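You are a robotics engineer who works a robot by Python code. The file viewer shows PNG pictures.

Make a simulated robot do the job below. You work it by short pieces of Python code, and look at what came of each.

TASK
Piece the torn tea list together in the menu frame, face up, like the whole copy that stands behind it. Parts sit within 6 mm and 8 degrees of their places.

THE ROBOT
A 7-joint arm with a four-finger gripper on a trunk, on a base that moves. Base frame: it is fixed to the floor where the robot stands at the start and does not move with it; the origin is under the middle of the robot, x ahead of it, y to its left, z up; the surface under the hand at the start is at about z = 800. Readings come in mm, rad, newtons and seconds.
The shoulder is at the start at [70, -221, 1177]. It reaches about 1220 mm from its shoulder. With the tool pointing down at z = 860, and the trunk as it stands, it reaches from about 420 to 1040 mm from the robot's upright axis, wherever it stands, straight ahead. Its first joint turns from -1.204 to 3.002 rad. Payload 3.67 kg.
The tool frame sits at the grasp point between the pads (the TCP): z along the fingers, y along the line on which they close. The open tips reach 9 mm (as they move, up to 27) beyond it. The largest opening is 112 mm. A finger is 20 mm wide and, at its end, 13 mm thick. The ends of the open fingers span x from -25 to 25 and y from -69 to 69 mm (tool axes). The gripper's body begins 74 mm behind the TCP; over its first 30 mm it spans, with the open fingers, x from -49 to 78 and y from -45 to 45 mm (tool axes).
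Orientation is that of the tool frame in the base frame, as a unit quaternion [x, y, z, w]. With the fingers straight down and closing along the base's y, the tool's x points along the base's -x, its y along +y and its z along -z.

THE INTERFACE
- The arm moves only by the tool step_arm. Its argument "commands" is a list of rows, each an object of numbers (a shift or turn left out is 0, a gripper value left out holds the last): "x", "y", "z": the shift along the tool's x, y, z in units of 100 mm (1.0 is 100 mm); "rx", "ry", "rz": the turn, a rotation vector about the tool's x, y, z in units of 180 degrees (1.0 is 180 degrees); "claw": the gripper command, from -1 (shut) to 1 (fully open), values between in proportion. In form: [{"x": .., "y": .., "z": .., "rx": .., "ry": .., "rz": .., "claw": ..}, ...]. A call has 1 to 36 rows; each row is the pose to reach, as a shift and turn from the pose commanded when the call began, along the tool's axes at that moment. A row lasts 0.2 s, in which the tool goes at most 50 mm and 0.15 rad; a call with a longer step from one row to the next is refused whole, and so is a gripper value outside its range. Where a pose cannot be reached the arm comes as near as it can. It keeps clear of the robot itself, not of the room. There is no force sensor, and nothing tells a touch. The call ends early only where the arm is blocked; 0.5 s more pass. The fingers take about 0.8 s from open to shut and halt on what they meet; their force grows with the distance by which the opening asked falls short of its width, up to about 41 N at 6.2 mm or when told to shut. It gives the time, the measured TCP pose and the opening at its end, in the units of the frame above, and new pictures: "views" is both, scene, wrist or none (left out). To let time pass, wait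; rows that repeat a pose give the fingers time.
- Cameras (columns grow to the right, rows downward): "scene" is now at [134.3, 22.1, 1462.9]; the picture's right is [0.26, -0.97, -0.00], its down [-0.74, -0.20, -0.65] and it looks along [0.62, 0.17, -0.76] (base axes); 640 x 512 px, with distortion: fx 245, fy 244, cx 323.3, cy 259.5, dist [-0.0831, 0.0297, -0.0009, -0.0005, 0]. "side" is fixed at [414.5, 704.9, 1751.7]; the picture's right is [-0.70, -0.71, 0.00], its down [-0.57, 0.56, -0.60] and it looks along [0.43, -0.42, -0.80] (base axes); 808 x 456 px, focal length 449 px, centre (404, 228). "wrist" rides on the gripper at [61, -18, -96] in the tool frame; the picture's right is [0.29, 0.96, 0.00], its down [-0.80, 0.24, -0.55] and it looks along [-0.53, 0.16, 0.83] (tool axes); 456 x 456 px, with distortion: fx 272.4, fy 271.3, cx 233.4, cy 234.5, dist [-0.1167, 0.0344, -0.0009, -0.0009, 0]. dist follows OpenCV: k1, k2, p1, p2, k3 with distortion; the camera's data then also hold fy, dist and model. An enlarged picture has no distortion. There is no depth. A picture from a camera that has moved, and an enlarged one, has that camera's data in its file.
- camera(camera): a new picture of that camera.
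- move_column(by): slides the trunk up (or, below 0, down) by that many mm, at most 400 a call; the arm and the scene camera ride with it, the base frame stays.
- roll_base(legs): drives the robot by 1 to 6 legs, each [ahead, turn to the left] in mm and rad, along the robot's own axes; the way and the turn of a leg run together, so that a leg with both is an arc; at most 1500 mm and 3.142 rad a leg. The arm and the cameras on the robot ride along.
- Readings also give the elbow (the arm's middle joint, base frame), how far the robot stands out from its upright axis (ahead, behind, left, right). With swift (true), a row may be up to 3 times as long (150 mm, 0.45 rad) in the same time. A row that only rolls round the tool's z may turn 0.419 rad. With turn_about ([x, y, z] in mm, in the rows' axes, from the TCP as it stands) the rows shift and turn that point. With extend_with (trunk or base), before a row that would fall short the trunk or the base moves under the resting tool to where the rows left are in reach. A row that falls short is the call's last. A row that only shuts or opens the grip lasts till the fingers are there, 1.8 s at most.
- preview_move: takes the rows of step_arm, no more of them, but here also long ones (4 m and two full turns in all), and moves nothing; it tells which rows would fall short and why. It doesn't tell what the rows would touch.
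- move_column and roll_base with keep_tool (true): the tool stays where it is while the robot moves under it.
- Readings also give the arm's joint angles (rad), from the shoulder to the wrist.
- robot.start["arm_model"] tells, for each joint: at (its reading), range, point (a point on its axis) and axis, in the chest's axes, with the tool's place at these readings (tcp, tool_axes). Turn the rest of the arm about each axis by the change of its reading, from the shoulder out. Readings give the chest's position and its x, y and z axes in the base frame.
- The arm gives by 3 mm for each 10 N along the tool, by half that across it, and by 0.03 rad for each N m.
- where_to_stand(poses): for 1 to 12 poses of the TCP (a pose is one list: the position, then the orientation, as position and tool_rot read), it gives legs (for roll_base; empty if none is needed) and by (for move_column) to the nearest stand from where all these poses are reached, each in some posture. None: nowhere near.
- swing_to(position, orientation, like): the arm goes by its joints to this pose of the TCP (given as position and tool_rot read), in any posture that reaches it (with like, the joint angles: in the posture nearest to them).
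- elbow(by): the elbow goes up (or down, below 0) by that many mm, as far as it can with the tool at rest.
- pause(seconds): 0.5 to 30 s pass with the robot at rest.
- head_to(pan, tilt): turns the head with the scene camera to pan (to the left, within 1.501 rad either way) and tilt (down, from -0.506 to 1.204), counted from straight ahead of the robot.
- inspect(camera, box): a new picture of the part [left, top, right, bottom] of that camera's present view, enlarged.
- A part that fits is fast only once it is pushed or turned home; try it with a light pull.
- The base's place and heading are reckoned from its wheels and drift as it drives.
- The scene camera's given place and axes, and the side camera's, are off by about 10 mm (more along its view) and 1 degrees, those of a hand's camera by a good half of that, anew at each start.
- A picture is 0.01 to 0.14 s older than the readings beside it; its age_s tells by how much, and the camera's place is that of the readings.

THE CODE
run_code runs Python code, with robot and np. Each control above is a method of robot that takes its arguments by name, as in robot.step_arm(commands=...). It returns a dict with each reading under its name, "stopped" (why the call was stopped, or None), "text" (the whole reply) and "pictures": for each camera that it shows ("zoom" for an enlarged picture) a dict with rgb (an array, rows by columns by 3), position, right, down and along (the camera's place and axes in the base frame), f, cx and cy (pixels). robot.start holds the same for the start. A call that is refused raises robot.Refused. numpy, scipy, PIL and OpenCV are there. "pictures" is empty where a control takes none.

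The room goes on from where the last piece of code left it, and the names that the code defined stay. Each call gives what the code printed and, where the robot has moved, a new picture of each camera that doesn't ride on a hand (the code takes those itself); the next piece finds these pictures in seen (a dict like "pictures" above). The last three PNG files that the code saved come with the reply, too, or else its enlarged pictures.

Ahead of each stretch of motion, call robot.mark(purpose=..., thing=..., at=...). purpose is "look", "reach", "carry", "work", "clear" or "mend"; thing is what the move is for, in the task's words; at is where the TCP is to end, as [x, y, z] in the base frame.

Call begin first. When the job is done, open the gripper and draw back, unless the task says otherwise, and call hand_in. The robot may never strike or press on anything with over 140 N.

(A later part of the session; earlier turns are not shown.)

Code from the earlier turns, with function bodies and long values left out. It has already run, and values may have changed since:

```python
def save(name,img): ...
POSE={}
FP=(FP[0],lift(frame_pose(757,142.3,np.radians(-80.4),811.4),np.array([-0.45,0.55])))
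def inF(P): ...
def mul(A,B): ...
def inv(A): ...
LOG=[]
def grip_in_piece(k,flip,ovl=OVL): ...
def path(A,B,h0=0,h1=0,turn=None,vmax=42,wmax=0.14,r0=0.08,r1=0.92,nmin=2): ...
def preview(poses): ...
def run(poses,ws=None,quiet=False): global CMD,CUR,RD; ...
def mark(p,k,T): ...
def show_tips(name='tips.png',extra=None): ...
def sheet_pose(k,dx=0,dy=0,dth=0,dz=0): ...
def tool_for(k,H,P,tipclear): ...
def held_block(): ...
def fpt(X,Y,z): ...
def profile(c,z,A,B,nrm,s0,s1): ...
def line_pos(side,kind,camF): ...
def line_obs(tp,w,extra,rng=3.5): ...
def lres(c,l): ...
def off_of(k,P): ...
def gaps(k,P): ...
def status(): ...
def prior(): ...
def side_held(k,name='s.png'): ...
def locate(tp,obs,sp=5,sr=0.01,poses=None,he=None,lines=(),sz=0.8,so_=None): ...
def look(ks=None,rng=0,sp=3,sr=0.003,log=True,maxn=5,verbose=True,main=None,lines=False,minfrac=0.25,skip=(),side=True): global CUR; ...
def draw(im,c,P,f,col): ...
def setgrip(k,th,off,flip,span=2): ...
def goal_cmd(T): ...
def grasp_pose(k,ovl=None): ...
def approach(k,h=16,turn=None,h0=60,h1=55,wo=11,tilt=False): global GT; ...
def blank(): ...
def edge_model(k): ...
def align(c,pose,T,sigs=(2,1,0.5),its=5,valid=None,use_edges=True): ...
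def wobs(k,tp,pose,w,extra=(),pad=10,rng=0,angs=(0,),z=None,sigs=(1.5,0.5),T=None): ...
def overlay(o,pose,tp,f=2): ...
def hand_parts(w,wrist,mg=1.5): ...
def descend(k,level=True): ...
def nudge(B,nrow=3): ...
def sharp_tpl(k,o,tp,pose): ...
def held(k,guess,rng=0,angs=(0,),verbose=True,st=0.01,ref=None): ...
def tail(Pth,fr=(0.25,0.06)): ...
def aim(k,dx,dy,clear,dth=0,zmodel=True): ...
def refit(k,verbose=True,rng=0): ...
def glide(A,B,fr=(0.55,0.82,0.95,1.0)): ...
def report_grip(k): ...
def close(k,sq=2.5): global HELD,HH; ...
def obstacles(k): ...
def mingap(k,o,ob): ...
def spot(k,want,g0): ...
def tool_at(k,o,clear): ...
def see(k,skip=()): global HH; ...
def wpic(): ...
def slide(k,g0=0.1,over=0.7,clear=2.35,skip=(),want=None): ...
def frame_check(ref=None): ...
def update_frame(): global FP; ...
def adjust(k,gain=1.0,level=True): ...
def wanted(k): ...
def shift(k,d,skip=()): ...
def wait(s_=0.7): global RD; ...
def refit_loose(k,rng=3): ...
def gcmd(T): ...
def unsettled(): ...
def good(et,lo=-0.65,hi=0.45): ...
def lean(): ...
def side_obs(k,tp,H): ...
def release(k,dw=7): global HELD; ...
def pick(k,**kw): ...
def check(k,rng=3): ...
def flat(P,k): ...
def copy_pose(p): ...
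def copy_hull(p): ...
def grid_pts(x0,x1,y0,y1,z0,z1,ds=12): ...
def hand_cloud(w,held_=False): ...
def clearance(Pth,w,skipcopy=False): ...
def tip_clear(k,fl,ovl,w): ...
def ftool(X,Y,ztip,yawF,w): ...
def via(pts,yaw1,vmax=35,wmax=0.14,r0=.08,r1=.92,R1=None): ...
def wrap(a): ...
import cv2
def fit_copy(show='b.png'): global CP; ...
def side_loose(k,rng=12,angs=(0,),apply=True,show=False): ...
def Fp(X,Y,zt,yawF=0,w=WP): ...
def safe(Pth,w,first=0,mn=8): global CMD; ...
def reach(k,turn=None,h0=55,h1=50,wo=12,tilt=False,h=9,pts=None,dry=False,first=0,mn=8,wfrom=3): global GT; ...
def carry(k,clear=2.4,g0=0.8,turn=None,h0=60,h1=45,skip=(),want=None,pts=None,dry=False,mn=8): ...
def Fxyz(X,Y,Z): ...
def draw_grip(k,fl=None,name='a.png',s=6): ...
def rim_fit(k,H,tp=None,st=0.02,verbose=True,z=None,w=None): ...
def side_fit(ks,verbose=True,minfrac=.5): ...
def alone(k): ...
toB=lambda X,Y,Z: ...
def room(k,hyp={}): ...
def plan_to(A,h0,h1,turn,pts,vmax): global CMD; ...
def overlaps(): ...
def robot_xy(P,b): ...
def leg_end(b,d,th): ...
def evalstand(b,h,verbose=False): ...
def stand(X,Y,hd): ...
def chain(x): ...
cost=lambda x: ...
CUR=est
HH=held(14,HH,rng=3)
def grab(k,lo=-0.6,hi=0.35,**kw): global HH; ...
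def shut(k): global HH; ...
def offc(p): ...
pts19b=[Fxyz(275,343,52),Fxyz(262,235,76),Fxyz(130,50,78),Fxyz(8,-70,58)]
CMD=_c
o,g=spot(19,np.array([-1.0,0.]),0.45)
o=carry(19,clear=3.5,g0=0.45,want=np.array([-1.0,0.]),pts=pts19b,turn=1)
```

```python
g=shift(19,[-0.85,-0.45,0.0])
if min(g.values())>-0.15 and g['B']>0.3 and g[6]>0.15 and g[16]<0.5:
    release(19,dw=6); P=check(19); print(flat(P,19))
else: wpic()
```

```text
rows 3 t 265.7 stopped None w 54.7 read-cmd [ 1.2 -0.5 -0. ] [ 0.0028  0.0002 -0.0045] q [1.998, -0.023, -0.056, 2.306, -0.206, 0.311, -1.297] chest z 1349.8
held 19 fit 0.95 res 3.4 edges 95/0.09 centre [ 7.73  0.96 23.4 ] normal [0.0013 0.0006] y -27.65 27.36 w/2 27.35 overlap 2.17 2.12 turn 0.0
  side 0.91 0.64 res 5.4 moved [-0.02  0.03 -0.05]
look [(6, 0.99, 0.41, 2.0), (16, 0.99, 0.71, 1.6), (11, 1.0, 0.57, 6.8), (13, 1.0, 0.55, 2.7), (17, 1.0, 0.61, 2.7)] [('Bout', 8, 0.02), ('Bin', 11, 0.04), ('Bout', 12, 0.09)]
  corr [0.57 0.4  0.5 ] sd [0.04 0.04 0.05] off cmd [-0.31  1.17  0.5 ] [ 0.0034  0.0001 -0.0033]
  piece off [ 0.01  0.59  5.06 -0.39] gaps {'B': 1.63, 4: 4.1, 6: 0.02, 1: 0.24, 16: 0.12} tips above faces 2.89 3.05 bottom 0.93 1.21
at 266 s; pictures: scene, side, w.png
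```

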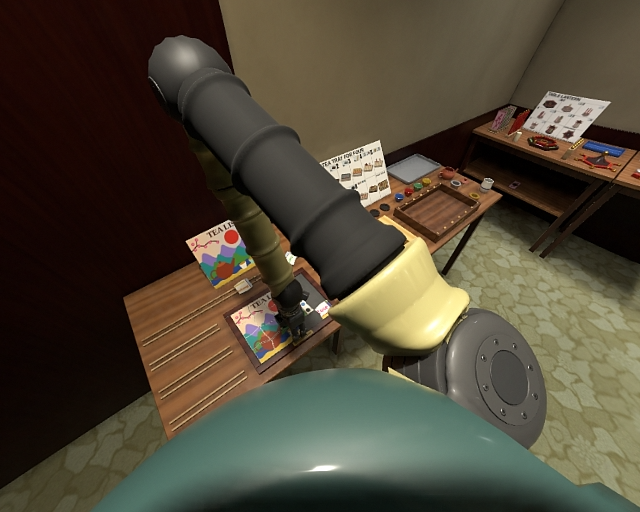

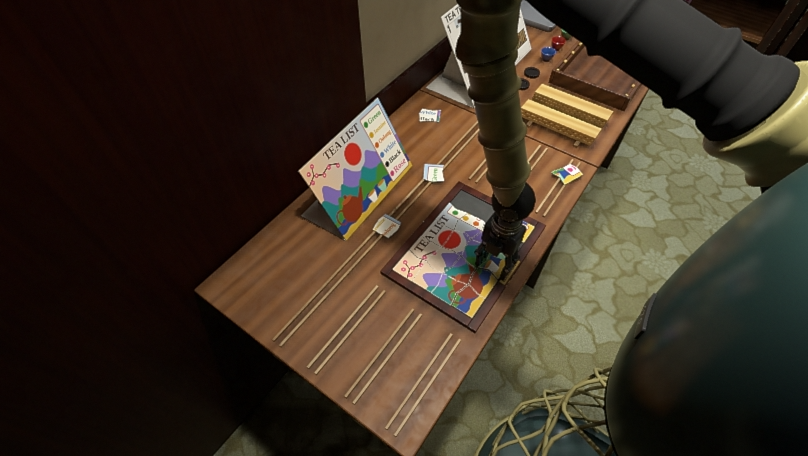

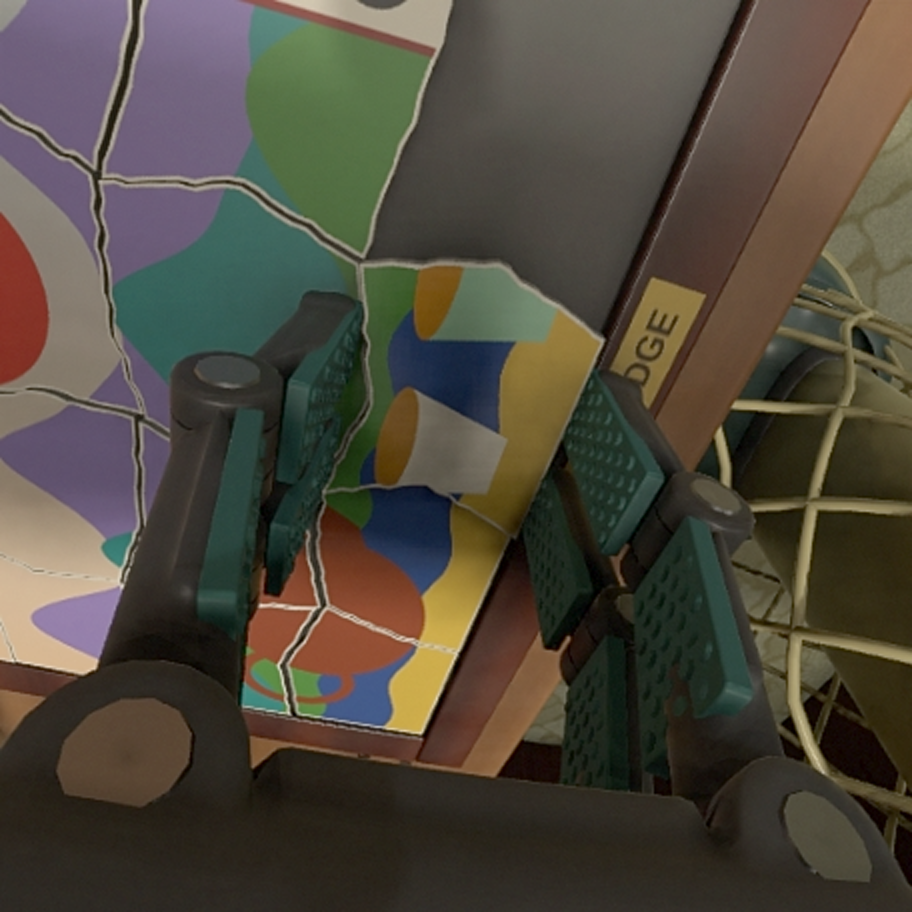

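```python
wait(0.8); LOG.pop(); see(19); g=gaps(19,mul(CUR,HH))
if g[6]<0.2: g=shift(19,[0.1,-0.45,0.1])
if min(g.values())>-0.15 and g['B']>0.3 and g[6]>0.15 and g[16]<0.5:
    release(19,dw=6); P=check(19); print(flat(P,19))
else: wpic()
```

```text
held 19 fit 0.95 res 3.4 edges 95/0.09 centre [ 7.73  0.96 23.4 ] normal [0.0012 0.0006] y -27.65 27.35 w/2 27.35 overlap 2.18 2.13 turn -0.0
  side 0.91 0.63 res 5.6 moved [-0.02  0.04 -0.06]
look [(6, 0.99, 0.42, 2.0), (16, 0.99, 0.7, 1.8), (11, 1.0, 0.56, 6.9), (13, 1.0, 0.55, 2.6), (17, 1.0, 0.6, 2.6)] [('Bout', 9, 0.04), ('Bin', 10, 0.03), ('Bout', 12, 0.11)]
  corr [-0.73  0.17  0.48] sd [0.04 0.04 0.05] off cmd [-1.04  1.34  0.48] [ 0.0027  0.0005 -0.0027]
  piece off [-0.27 -0.11  5.05 -0.35] gaps {'B': 0.95, 4: 4.5, 6: 0.78, 1: 0.96, 16: -0.34} tips above faces 2.87 3.02 bottom 0.94 1.18
at 267 s; pictures: scene, side, w.png
```

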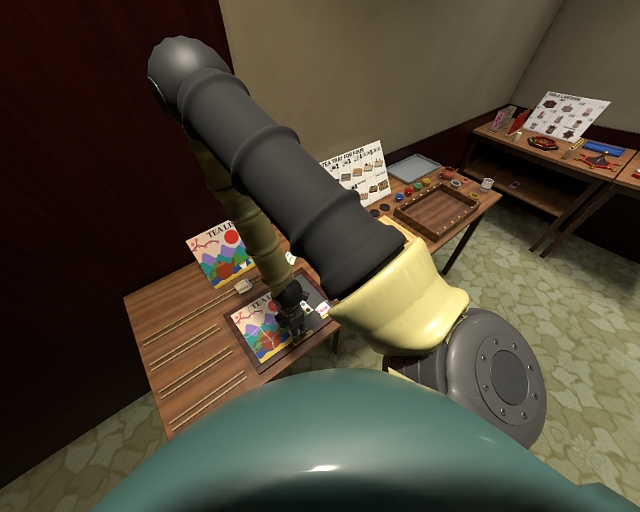

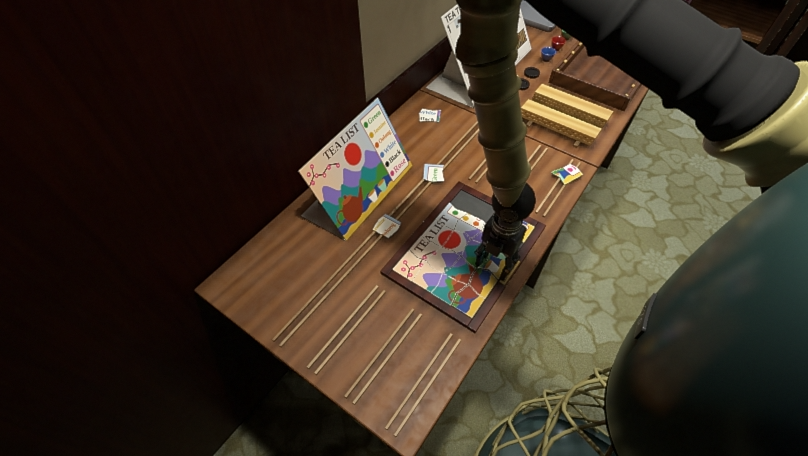

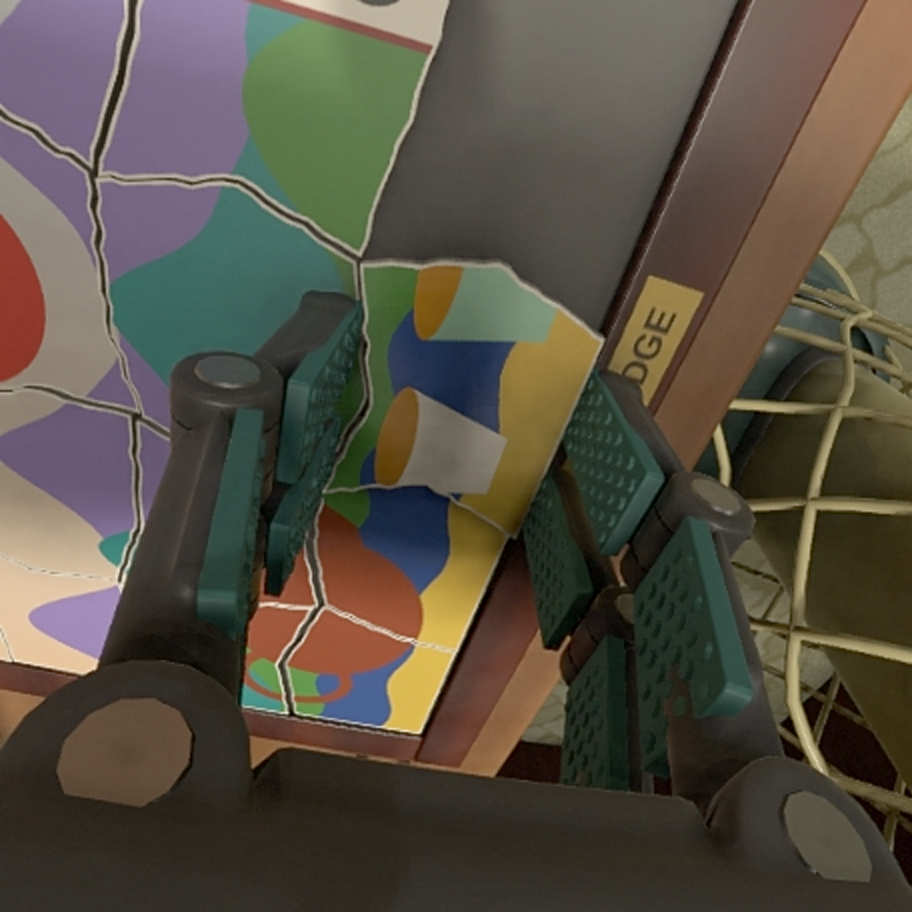

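```python
B=(CMD[0],CMD[1]+FP[0]@np.array([0.4,0.05,0.05])); run(glide(CMD,B,(0.7,1))); wait(0.6); see(19); g=gaps(19,mul(CUR,HH))
if min(g.values())>-0.22 and g['B']>0.3 and g[6]>0.15 and g[16]<0.6:
    release(19,dw=6); P=check(19); print(flat(P,19))
else: wpic()
```

```text
rows 2 t 267.4 stopped None w 54.7 read-cmd [-0.1 -0.8  1.4] [ 0.0056  0.0005 -0.0045] q [1.998, -0.023, -0.058, 2.307, -0.206, 0.314, -1.297] chest z 1349.8
held 19 fit 0.95 res 3.4 edges 95/0.09 centre [ 7.73  0.96 23.4 ] normal [0.0014 0.0006] y -27.65 27.35 w/2 27.35 overlap 2.18 2.13 turn -0.01
  side 0.91 0.63 res 4.6 moved [-0.01  0.02 -0.03]
look [(6, 0.99, 0.41, 2.0), (16, 0.99, 0.7, 1.5), (11, 1.0, 0.56, 6.7), (13, 1.0, 0.55, 2.9), (17, 1.0, 0.59, 3.0)] [('Bout', 8, 0.03), ('Bin', 10, 0.02), ('Bout', 12, 0.09)]
  corr [-0.15 -0.42  0.44] sd [0.03 0.04 0.05] off cmd [-1.19  0.92  0.44] [ 0.0033  0.0002 -0.0031]
  piece off [ 0.51 -0.28  5.06 -0.37] gaps {'B': 0.78, 4: 5.09, 6: 0.64, 1: 0.84, 16: 0.25} tips above faces 2.88 3.04 bottom 0.92 1.2
rows 1 t 268.5 stopped None w 60.8 read-cmd [ 0.3 -0.8  1.1] [ 0.0041  0.0018 -0.0045] q [1.998, -0.021, -0.058, 2.306, -0.208, 0.312, -1.297] chest z 1349.8
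placed 19 fit 0.96 side 0.92 off [ 0.32 -0.18  0.06 -0.07] face z -0.05 0.19 gaps {'B': 0.98, 4: 4.95, 6: 0.72, 1: 0.7, 16: -0.04}
True
at 269 s; pictures: scene, side, w.png
```

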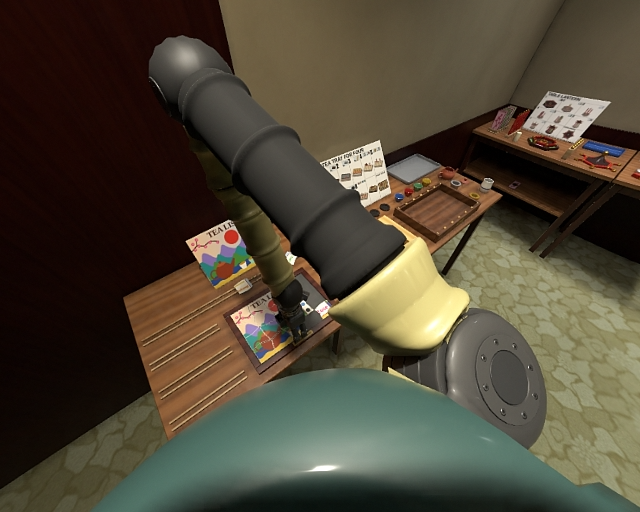

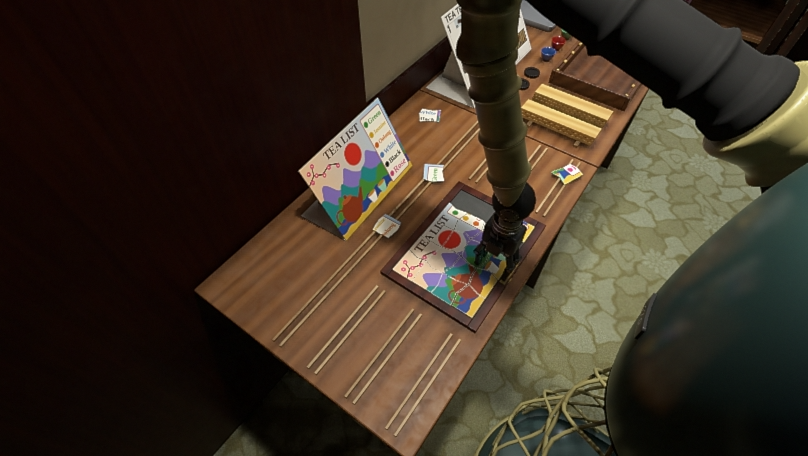

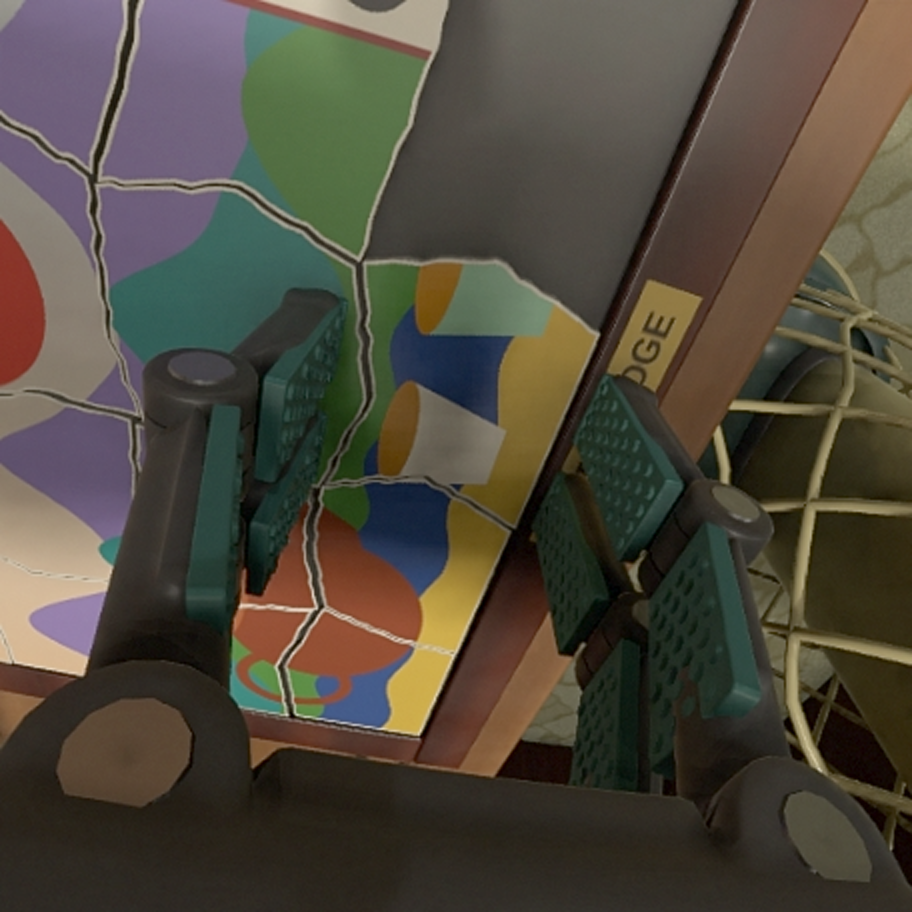

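```python
print(room(18))
ims=[]
for th,off,fl in [(177.5,2,0),(179,4,0),(90,8,0),(90,11,0),(90,8,1),(88,5,0)]:
    setgrip(18,th,off,fl); ims.append(cv2.resize(draw_grip(18,name=None),None,fx=.7,fy=.7,interpolation=cv2.INTER_AREA))
save('a.png',np.vstack([np.hstack(ims[i:i+3]) for i in (0,3)]))
```

```text
(array([ 0.45, -0.11,  0.  ]), np.float64(0.34))
18 th 178.8 off 2 w 75.3 stab 30 cover 23 [-25.  25.] [-7.  5.] yaw -13 -> 8 rim clearance 42.4 2.5
18 th 180.0 off 4 w 75.4 stab 20 cover 21 [-25.  25.] [-8. -5.] yaw -12 -> 10 rim clearance 42.7 5.7
18 th 88.0 off 8 w 53.7 stab 3 cover -5 [-25. -22.] [-25. -13.] yaw -104 -> -82 rim clearance 62.2 -17.0
18 th 88.0 off 11 w 53.0 stab 1 cover -2 [-25. -23.] [-25. -13.] yaw -104 -> -82 rim clearance 59.2 -17.0
18 th 88.0 off 8 w 53.7 stab 3 cover -5 [-25. -22.] [-25. -13.] yaw 76 -> 98 rim clearance 62.2 -17.0
18 th 86.2 off 5 w 54.0 stab 6 cover 20 [-25.  25.] [-25. -18.] yaw -106 -> -84 rim clearance 64.0 -18.5
at 269 s; pictures: a.png
```

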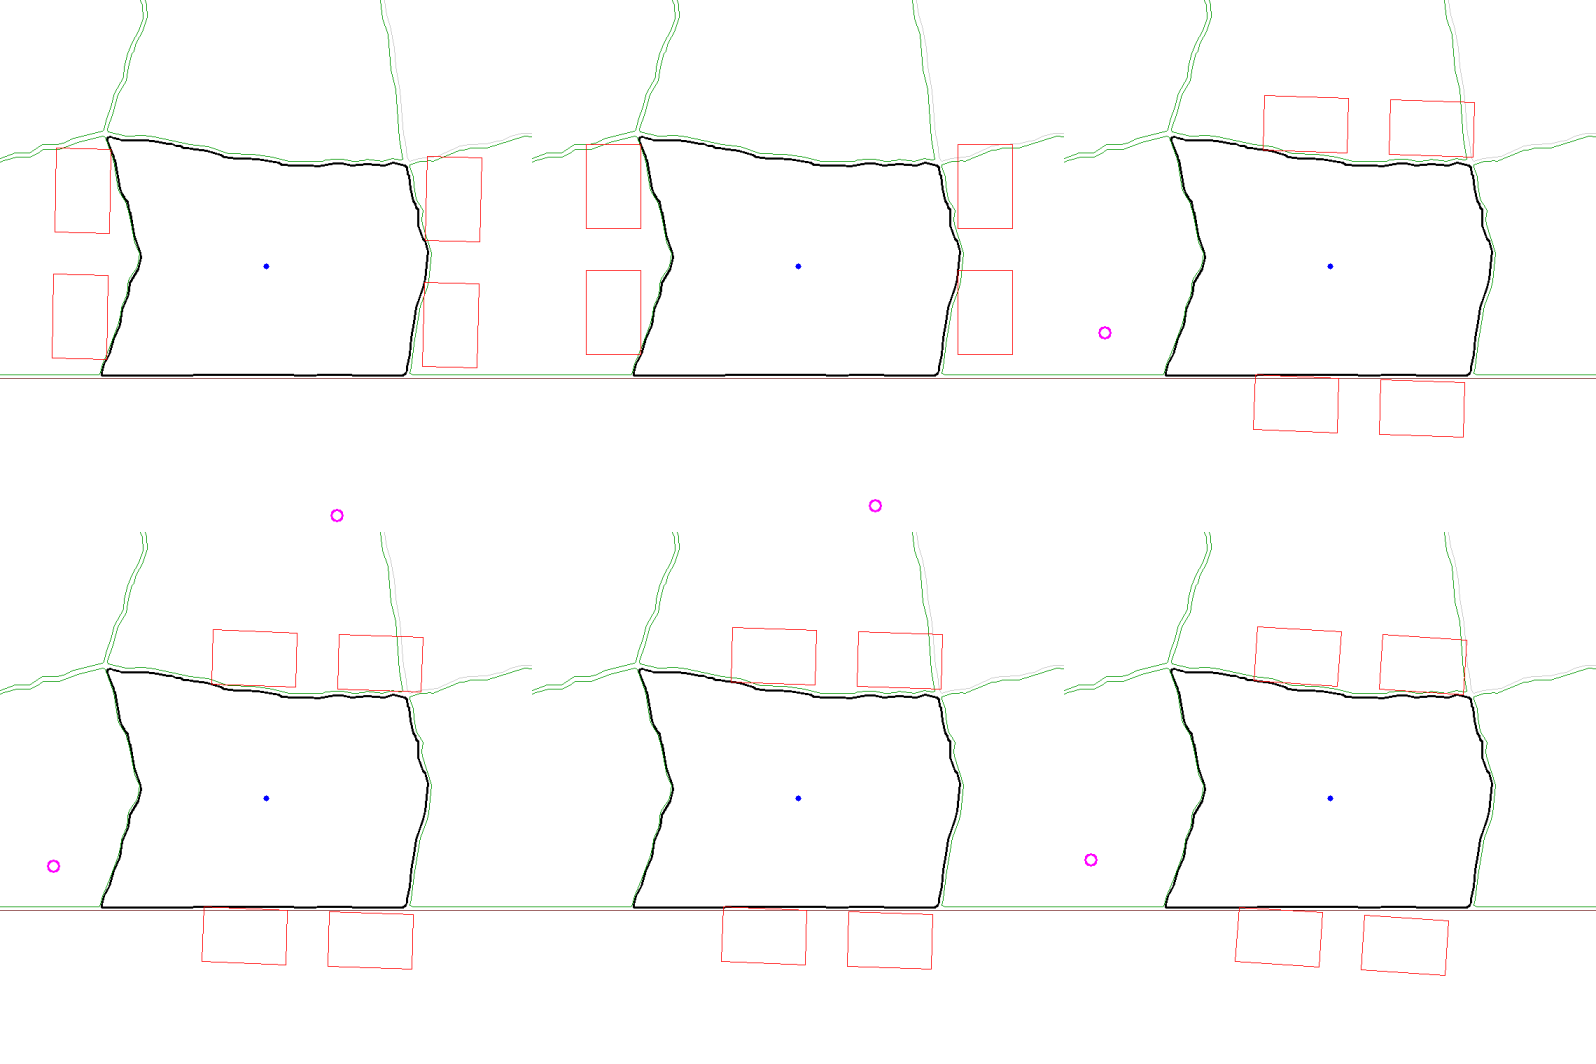

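```python
def offc(p):
    X,Y=inF(np.asarray(p)[None])[0,:2]; return np.array([-1.35,0.9-0.001*X-0.002*Y,0.75-0.0025*X-0.0022*Y])
look(rng=3,lines=True,log=False,verbose=False)
OVL=2.2
setgrip(18,177.5,2,0)
Pth=reach(18,dry=True)
B=gcmd(mul(FP,grip_in_piece(18,0)))
t=preview(Pth[2::4]+[Pth[-1]]+path(Pth[-1],B,60,45)[::3]+[B]); print(t)
if 'every row' in t: grab(18,lo=-0.9,hi=0.35)
```

```text
18 th 178.8 off 2 w 75.3 stab 30 cover 23 [-25.  25.] [-7.  5.] yaw -13 -> 8 rim clearance 42.4 2.5
[[-5, -83, 40, 99], [16, -84, 52, 97], [46, -86, 60, 90], [73, -87, 64, 82], [98, -88, 67, 74], [123, -89, 69, 66], [147, -90, 69, 59], [170, -91, 70, 51], [194, -92, 70, 43], [217, -93, 69, 35], [241, -94, 68, 27], [265, -95, 67, 20], [289, -96, 64, 12], [315, -98, 61, 4], [341, -99, 56, -4], [372, -100, 48, -11], [393, -101, 36, -13], [396, -101, 29, -13], [396, -101, 25, -13], [396, -101, 22, -13], [396, -101, 20, -13], [396, -101, 20, -13], [396, -101, 20, -13]]
  rows 23 clearance {'copy': 291, 'wall': 496, 'card': 1000000000}
every row is in reach
  rows 23 clearance {'copy': 291, 'wall': 496, 'card': 1000000000}
rows 23 t 273.2 stopped None w 86.7 read-cmd [-0.2 -0.3  0.3] [ 0.      0.     -0.0025] q [2.196, 0.791, -0.482, 1.977, 0.222, -0.017, -0.654] chest z 1350.3
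look [(18, 0.97, 1.0, 1.5)] []
  corr [ 0.72 -0.39 -0.58] sd [0.09 0.07 0.14] off cmd [-1.58  0.24 -0.58] [-0.001  -0.     -0.0005]
  to grip, tool axes [-0.12  0.51 -0.57] rot [ 0.0038 -0.0005  0.0005]
look [(18, 0.97, 1.0, 1.5)] []
  corr [ 0.2  -0.04 -0.56] sd [0.09 0.08 0.14] off cmd [-1.38  0.21 -0.56] [-0.0011 -0.0002 -0.0005]
  to grip, tool axes [ 0.08  0.5  -0.54] rot [ 0.0039 -0.0003  0.0005]
('lean', array([ 0.0004, -0.0007]), 'chest', [185.6, 266.4, 1350.3])
piece alone [-0.007 -0.012  0.011  0.002  0.     0.001] in hand [ 2.1   0.63 19.31] [-0.0013 -0.0054] overlap 2.76
  before [ 2.09  0.64 19.32] [-0.0006 -0.0039]
rows 1 t 275.2 stopped None w 74.2 read-cmd [-0.3 -0.2  1.7] [ 0.002  -0.0002 -0.0025] q [2.199, 0.789, -0.482, 1.979, 0.22, -0.019, -0.654] chest z 1350.3
held 18 fit 0.99 res 0.7 edges 111/0.09 centre [ 2.58 -0.05 20.41] normal [ 0.0002 -0.0013] y -37.92 37.59 w/2 37.1 overlap 1.84 1.94 turn 0.58
held 18 fit 0.96 res 1.7 edges 111/0.09 centre [ 2.56 -0.05 20.41] normal [ 0.0006 -0.0032] y -37.88 37.56 w/2 37.1 overlap 1.76 1.99 turn -0.04
  finger (side,x): gap, overlap range [(-1.0, -25.0, 0.08, 1.77, 1.77), (-1.0, 5.0, -0.78, 1.76, 1.76), (1.0, -25.0, -0.26, 2.02, 2.02), (1.0, 5.0, -0.46, 1.99, 1.99)]
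at 275 s; pictures: scene, side, tips.png
```

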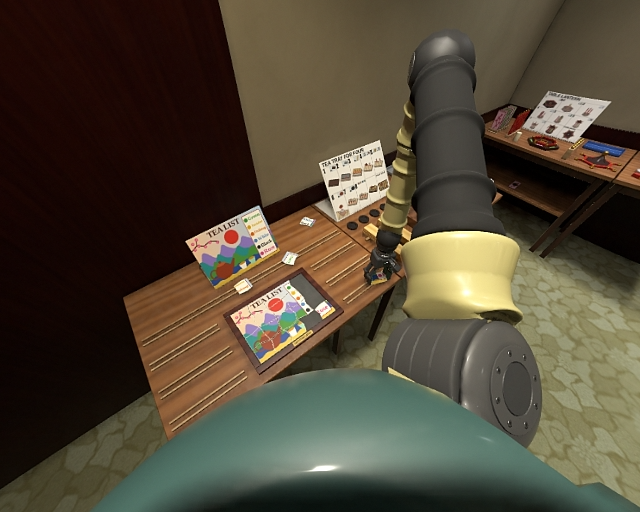

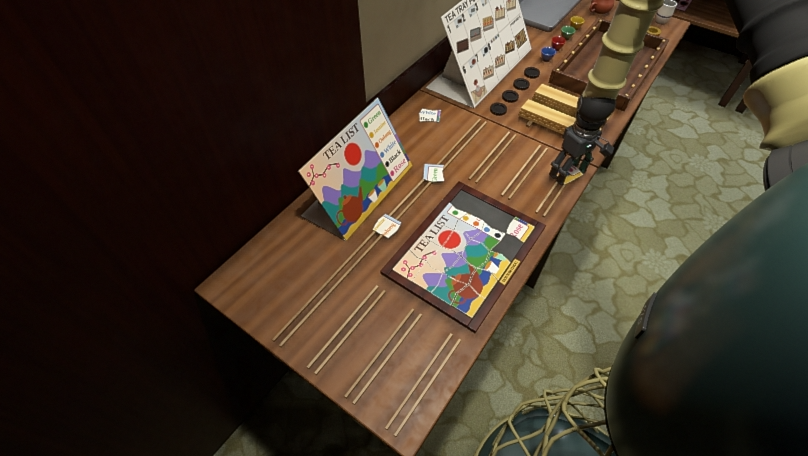

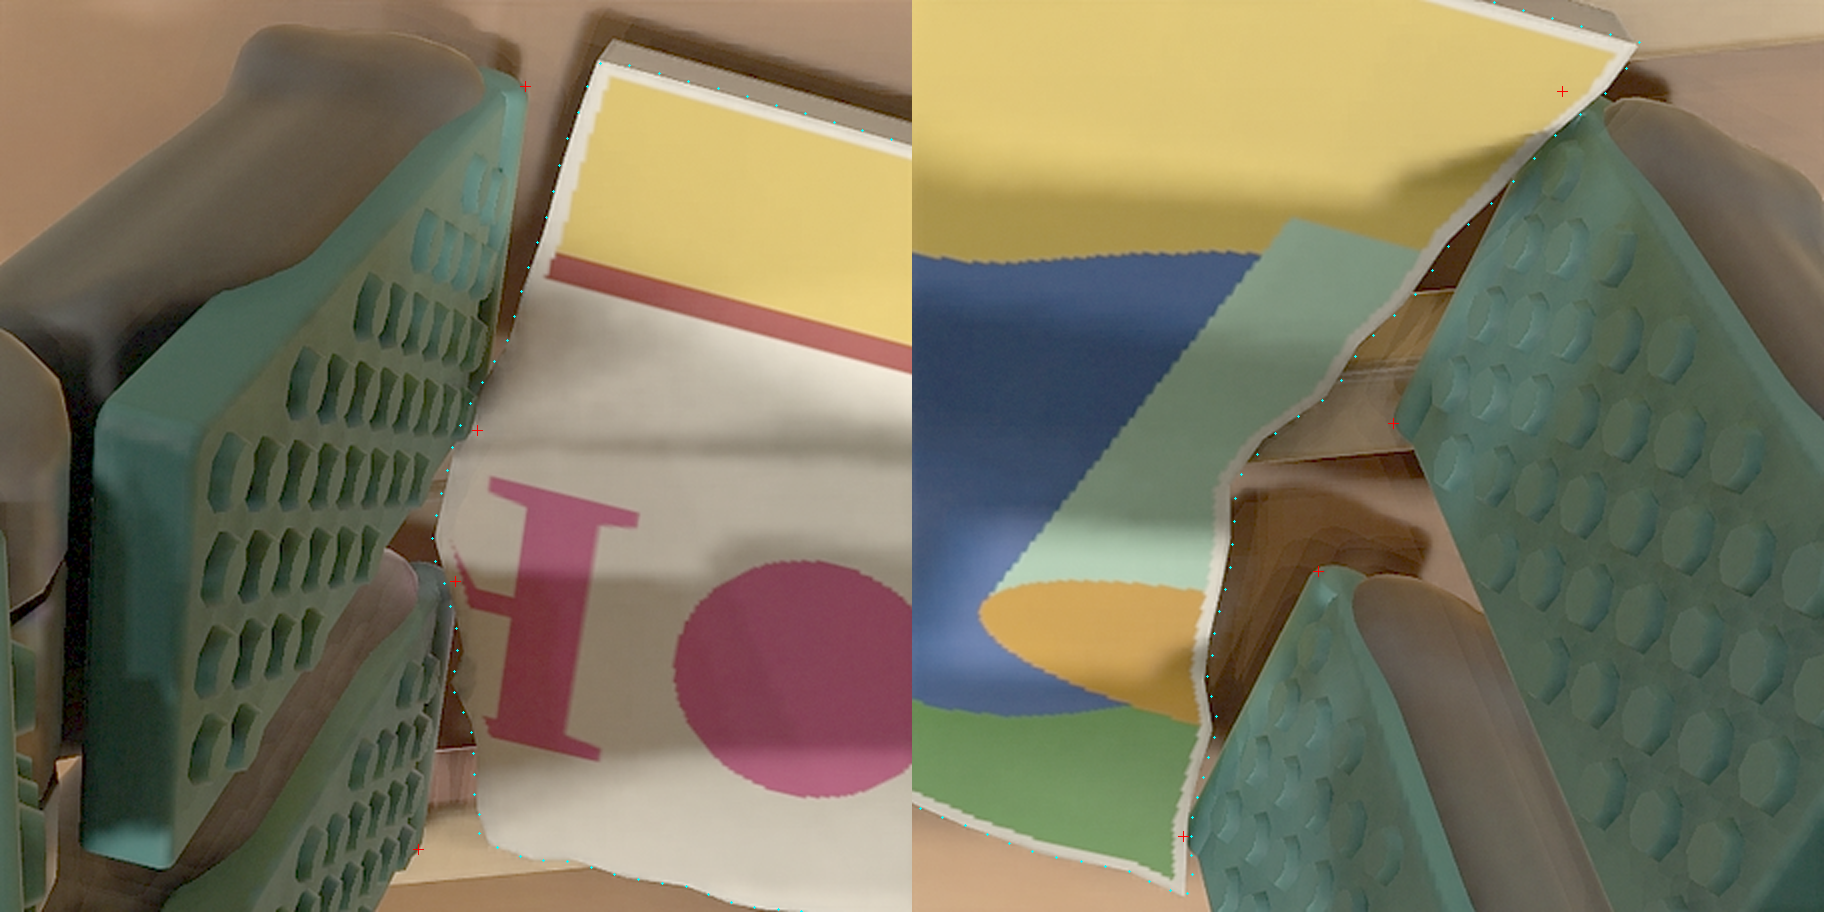

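```python
update_frame(); side_fit([16,19,6,1,5])
ro,rg_=room(18); print(ro,rg_)
Pth=carry(18,clear=2.7,g0=0.3,want=ro[:2]+[0,0.05],dry=True)
mark('carry',18,Pth[-1]); run(Pth); wait(0.8); see(18); overlaps(); wpic()
```

```text
frame shift [-0.57  0.24] turn -0.008 edges 7
  side 16 [ 0.35  0.66 -0.11] -> [ 0.35  0.66 -0.11] res 3.5 fit 0.99 frac 1.0
  side 19 [ 0.32 -0.18 -0.07] -> [ 0.35 -0.22 -0.13] res 2.7 fit 0.99 frac 1.0
  side 6 [-0.93  0.16 -0.35] -> [-0.93  0.16 -0.35] res 4.4 fit 1.0 frac 1.0
  side 1 [-1.03 -0.24  0.5 ] -> [-1.04 -0.23  0.51] res 3.6 fit 0.99 frac 1.0
  side 5 [ 0.21 -0.34 -0.5 ] -> [ 0.22 -0.35 -0.48] res 3.6 fit 0.99 frac 1.0
[ 0.47 -0.1  -0.  ] 0.33
  target [ 0.46 -0.05  0.01] gap 0.31
[[394, -101, 27, -13], [378, -100, 42, -13], [344, -98, 54, -11], [308, -96, 61, -8], [271, -94, 66, -5], [233, -92, 68, -2], [196, -89, 68, 1], [159, -87, 67, 3], [122, -85, 63, 6], [87, -83, 55, 8], [68, -82, 44, 9], [65, -82, 37, 9], [65, -82, 33, 9], [65, -82, 30, 9], [65, -82, 29, 9], [65, -82, 28, 9], [65, -82, 28, 9]]
  rows 17 clearance {'copy': 318, 'wall': 511, 'card': 1000000000}
rows 17 t 278.8 stopped None w 74.2 read-cmd [ 0.8 -0.6  1.5] [0.0018 0.0022 0.0011] q [2.019, 0.353, -0.03, 2.29, 0.4, 0.318, -0.634] chest z 1349.0
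held 18 fit 0.97 res 1.6 edges 94/0.17 centre [ 2.47 -0.09 20.5 ] normal [-0.0022 -0.0054] y -37.92 37.63 w/2 37.1 overlap 1.6 2.05 turn -0.03
  side not usable None
look [(1, 0.99, 0.85, 1.7), (5, 0.99, 0.27, 1.7), (14, 0.96, 0.71, 3.1), (16, 0.99, 0.51, 4.0), (11, 1.0, 0.6, 2.8)] []
  corr [0.47 0.23 1.1 ] sd [0.04 0.05 0.05] off cmd [-0.74  0.38  1.1 ] [0.0032 0.0026 0.0011]
  piece off [1.16 0.48 4.83 0.1 ] gaps {'B': 1.41, 6: 3.42, 1: -0.38, 5: -0.45, 19: 0.79} tips above faces 2.85 3.21 bottom 0.43 1.29
  finger (side,x): gap, overlap range [(-1.0, -25.0, -0.04, 1.58, 1.58), (-1.0, 5.0, -0.82, 1.6, 1.6), (1.0, -25.0, -0.14, 1.94, 1.94), (1.0, 5.0, -0.53, 2.05, 2.05)]
at 280 s; pictures: scene, side, w.png
```

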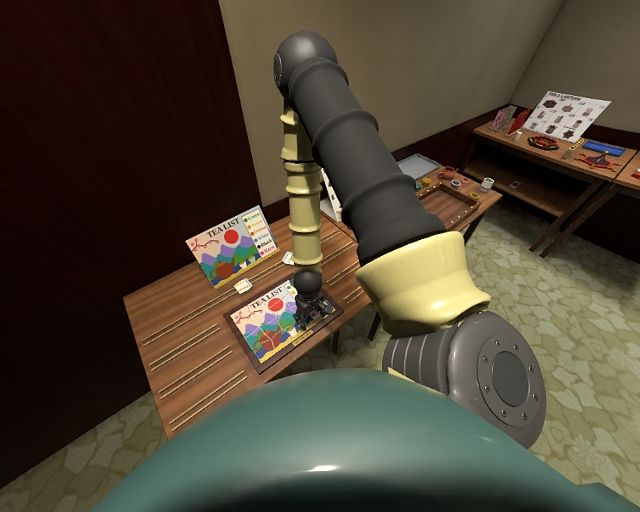

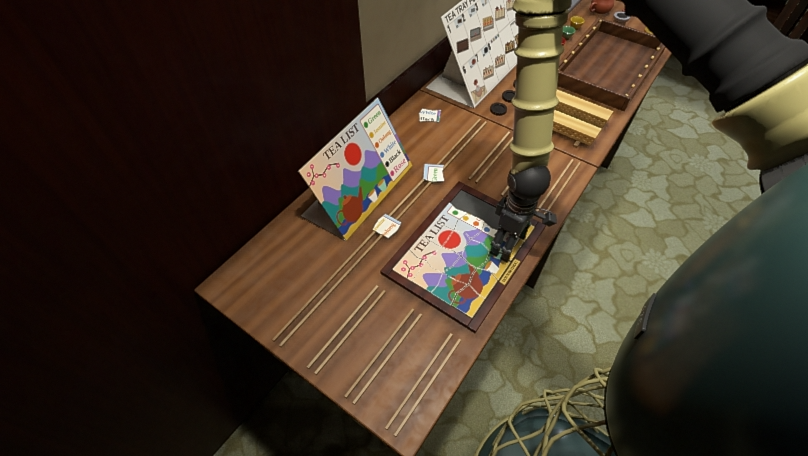

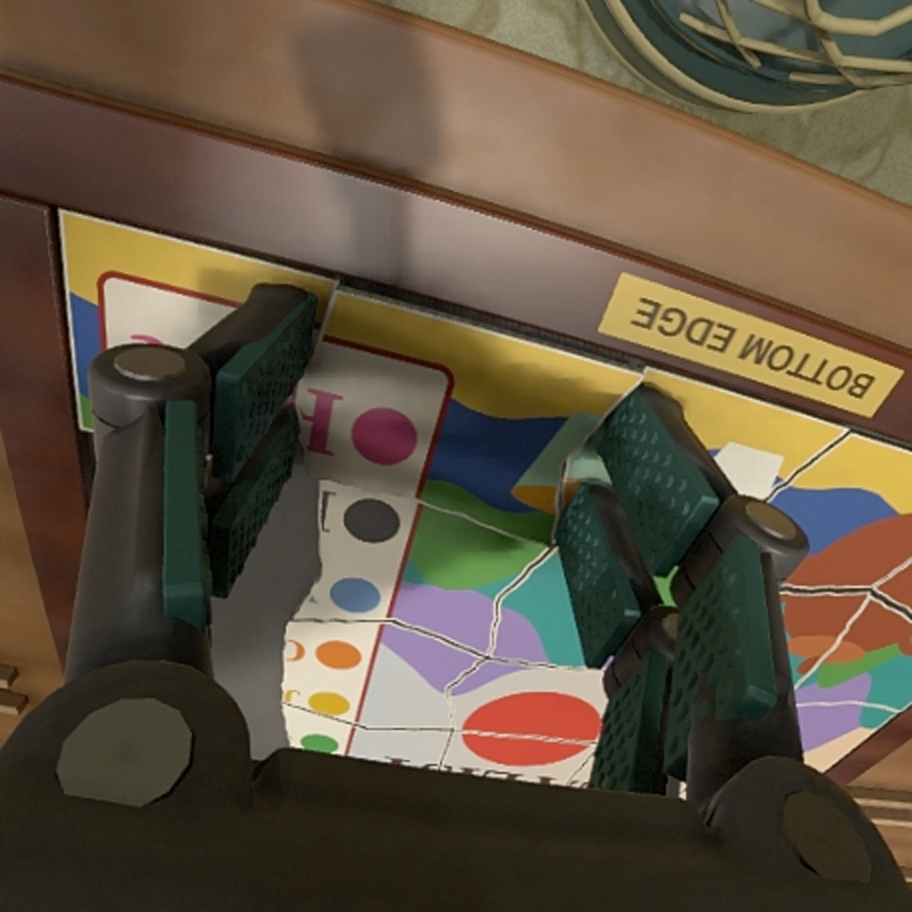

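```python
def nudge(k,d):
    B=(CMD[0],CMD[1]+FP[0]@np.array(d,float)); run(glide(CMD,B,(0.7,1))); wait(0.7); see(k); return gaps(k,mul(CUR,HH))
g=nudge(18,[-0.58,-0.52,-0.4])
if min(g.values())>0.05 and g['B']>0.3:
    release(18,dw=5.5); P=check(18); print(flat(P,18))
else: blank()
```

```text
rows 2 t 280.2 stopped None w 74.2 read-cmd [-0.2 -0.5  1.7] [0.0018 0.0022 0.0011] q [2.018, 0.351, -0.028, 2.29, 0.4, 0.319, -0.632] chest z 1349.0
held 18 fit 0.97 res 1.2 edges 89/0.09 centre [ 2.47 -0.09 20.49] normal [-0.0024 -0.0057] y -37.92 37.63 w/2 37.1 overlap 1.6 2.08 turn -0.01
  side not usable None
look [(1, 0.99, 0.86, 1.9), (5, 0.99, 0.27, 1.9), (14, 0.96, 0.68, 3.0), (16, 0.99, 0.5, 3.7), (11, 1.0, 0.62, 3.1)] []
  corr [-0.18  0.74  0.85] sd [0.04 0.05 0.05] off cmd [-0.92  1.12  0.85] [0.0031 0.0025 0.0012]
  piece off [-0.19 -0.09  4.19  0.11] gaps {'B': 0.84, 6: 2.62, 1: 0.45, 5: 0.95, 19: -0.37} tips above faces 2.2 2.54 bottom -0.22 0.65
at 281 s; pictures: scene, side, x.png
```

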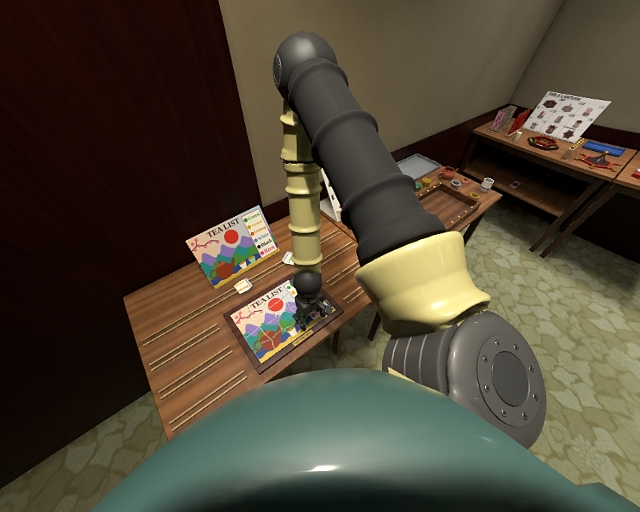

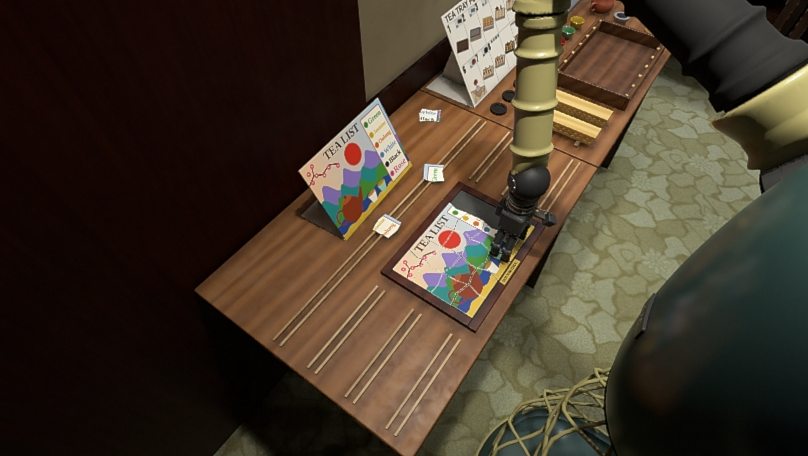

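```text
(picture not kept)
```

```python
g=nudge(18,[0.33,0.0,0.0])
if min(g.values())>0.0 and g['B']>0.3:
    release(18,dw=5.5); P=check(18); print(flat(P,18))
else: blank()
```

```text
rows 2 t 281.4 stopped None w 74.2 read-cmd [-0.3 -0.   1.6] [0.0018 0.0022 0.0011] q [2.018, 0.351, -0.028, 2.29, 0.401, 0.319, -0.632] chest z 1349.0
held 18 fit 0.97 res 1.2 edges 89/0.09 centre [ 2.46 -0.08 20.5 ] normal [-0.0023 -0.0058] y -37.91 37.63 w/2 37.1 overlap 1.58 2.07 turn 0.0
  side not usable None
look [(1, 0.99, 0.86, 2.1), (5, 0.99, 0.27, 2.1), (14, 0.96, 0.68, 2.8), (16, 0.99, 0.5, 3.8), (11, 1.0, 0.62, 3.1)] []
  corr [-0.07  0.32  0.84] sd [0.04 0.05 0.05] off cmd [-1.    1.45  0.84] [0.0033 0.0023 0.0011]
  piece off [-0.2  -0.1   4.18  0.1 ] gaps {'B': 0.82, 6: 2.62, 1: 0.46, 5: 0.96, 19: -0.38} tips above faces 2.2 2.54 bottom -0.23 0.64
at 282 s; pictures: scene, side, x.png
```

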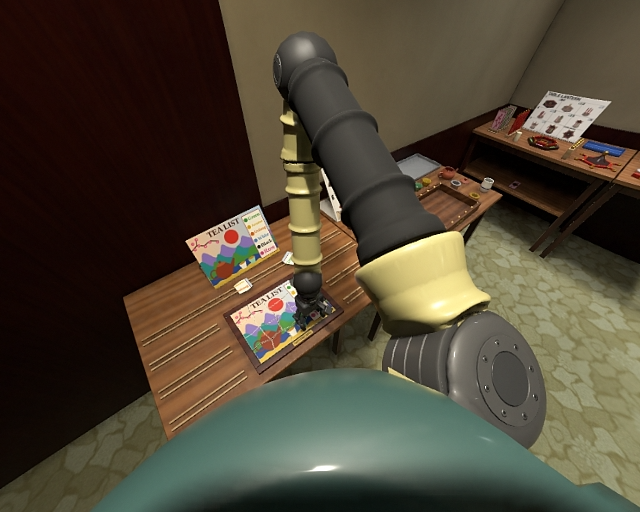

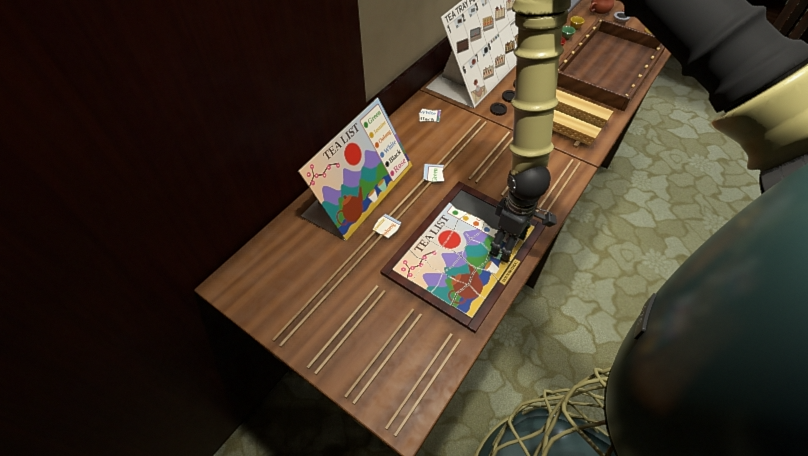

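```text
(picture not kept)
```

```python
g=nudge(18,[0.3,0.0,0.0])
if min(g.values())>-0.05 and g['B']>0.3:
    release(18,dw=5.5); P=check(18); print(flat(P,18))
else: blank()
```

```text
rows 2 t 282.6 stopped None w 74.2 read-cmd [-0.3  0.3  1.6] [0.0018 0.0022 0.0011] q [2.018, 0.351, -0.028, 2.29, 0.401, 0.319, -0.632] chest z 1349.0
held 18 fit 0.97 res 1.3 edges 90/0.09 centre [ 2.46 -0.08 20.51] normal [-0.0023 -0.0058] y -37.91 37.63 w/2 37.1 overlap 1.57 2.06 turn -0.0
  side not usable None
look [(1, 0.99, 0.86, 2.1), (5, 0.99, 0.27, 2.0), (14, 0.96, 0.68, 2.8), (16, 0.99, 0.5, 3.8), (11, 1.0, 0.62, 3.1)] []
  corr [-0.03  0.29  0.84] sd [0.04 0.05 0.05] off cmd [-1.03  1.74  0.84] [0.0033 0.0023 0.0011]
  piece off [-0.19 -0.09  4.16  0.1 ] gaps {'B': 0.84, 6: 2.62, 1: 0.45, 5: 0.95, 19: -0.36} tips above faces 2.19 2.54 bottom -0.25 0.63
at 283 s; pictures: scene, side, x.png
```

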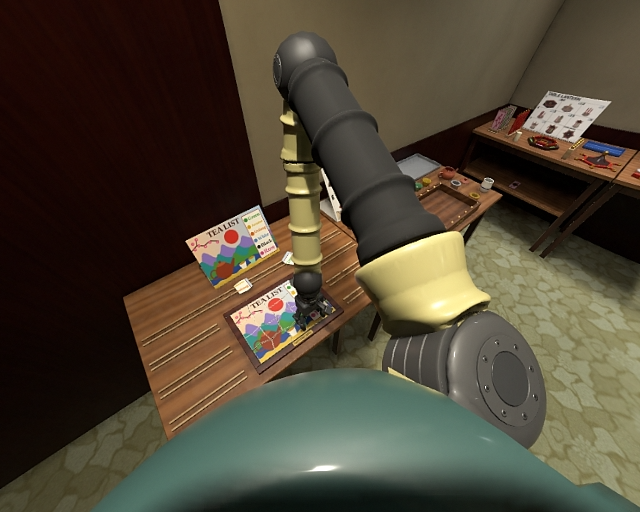

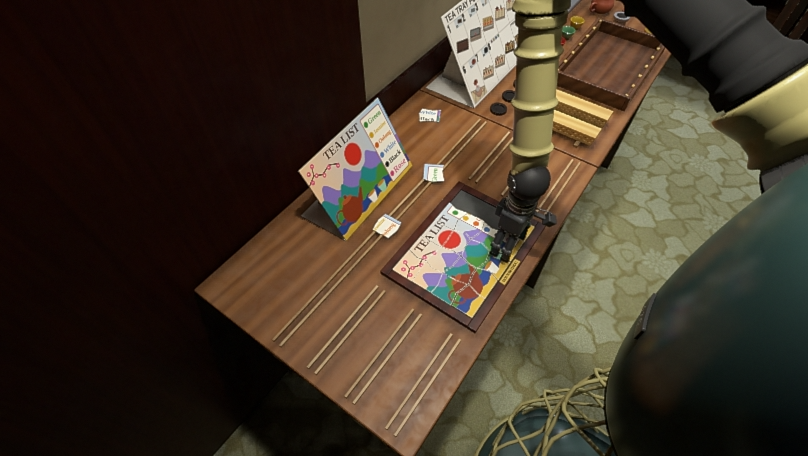

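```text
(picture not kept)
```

```python
g=nudge(18,[0.2,0.0,-0.55])
if min(g.values())>-0.1 and g['B']>0.3:
    release(18,dw=5.5); P=check(18); print(flat(P,18))
else: wpic()
```

```text
rows 2 t 284.0 stopped None w 74.2 read-cmd [-0.   0.1  2. ] [0.0018 0.0022 0.0011] q [2.018, 0.351, -0.028, 2.29, 0.4, 0.319, -0.632] chest z 1349.0
held 18 fit 0.97 res 1.2 edges 94/0.17 centre [ 2.47 -0.08 20.49] normal [-0.0022 -0.0057] y -37.91 37.63 w/2 37.1 overlap 1.6 2.08 turn -0.0
  side not usable None
look [(1, 0.99, 0.86, 2.2), (5, 0.99, 0.27, 2.4), (14, 0.96, 0.69, 3.5), (16, 0.99, 0.5, 3.8), (11, 1.0, 0.61, 3.2)] []
  corr [ 0.35 -0.23  0.96] sd [0.04 0.05 0.05] off cmd [-0.68  1.51  0.96] [0.0027 0.001  0.0007]
  piece off [0.31 0.23 3.76 0.08] gaps {'B': 1.15, 6: 2.83, 1: 0.03, 5: 0.43, 19: 0.13} tips above faces 1.83 2.06 bottom -0.59 0.16
rows 1 t 285.3 stopped None w 79.6 read-cmd [1.1 1.1 0.5] [0.0018 0.0022 0.0011] q [2.016, 0.353, -0.028, 2.288, 0.4, 0.319, -0.632] chest z 1348.9
placed 18 fit 0.97 side None off [0.46 0.24 0.14 0.13] face z -0.19 0.53 gaps {'B': 1.16, 6: 2.94, 1: 0.02, 5: 0.29, 19: 0.29}
True
at 285 s; pictures: scene, side, w.png
```

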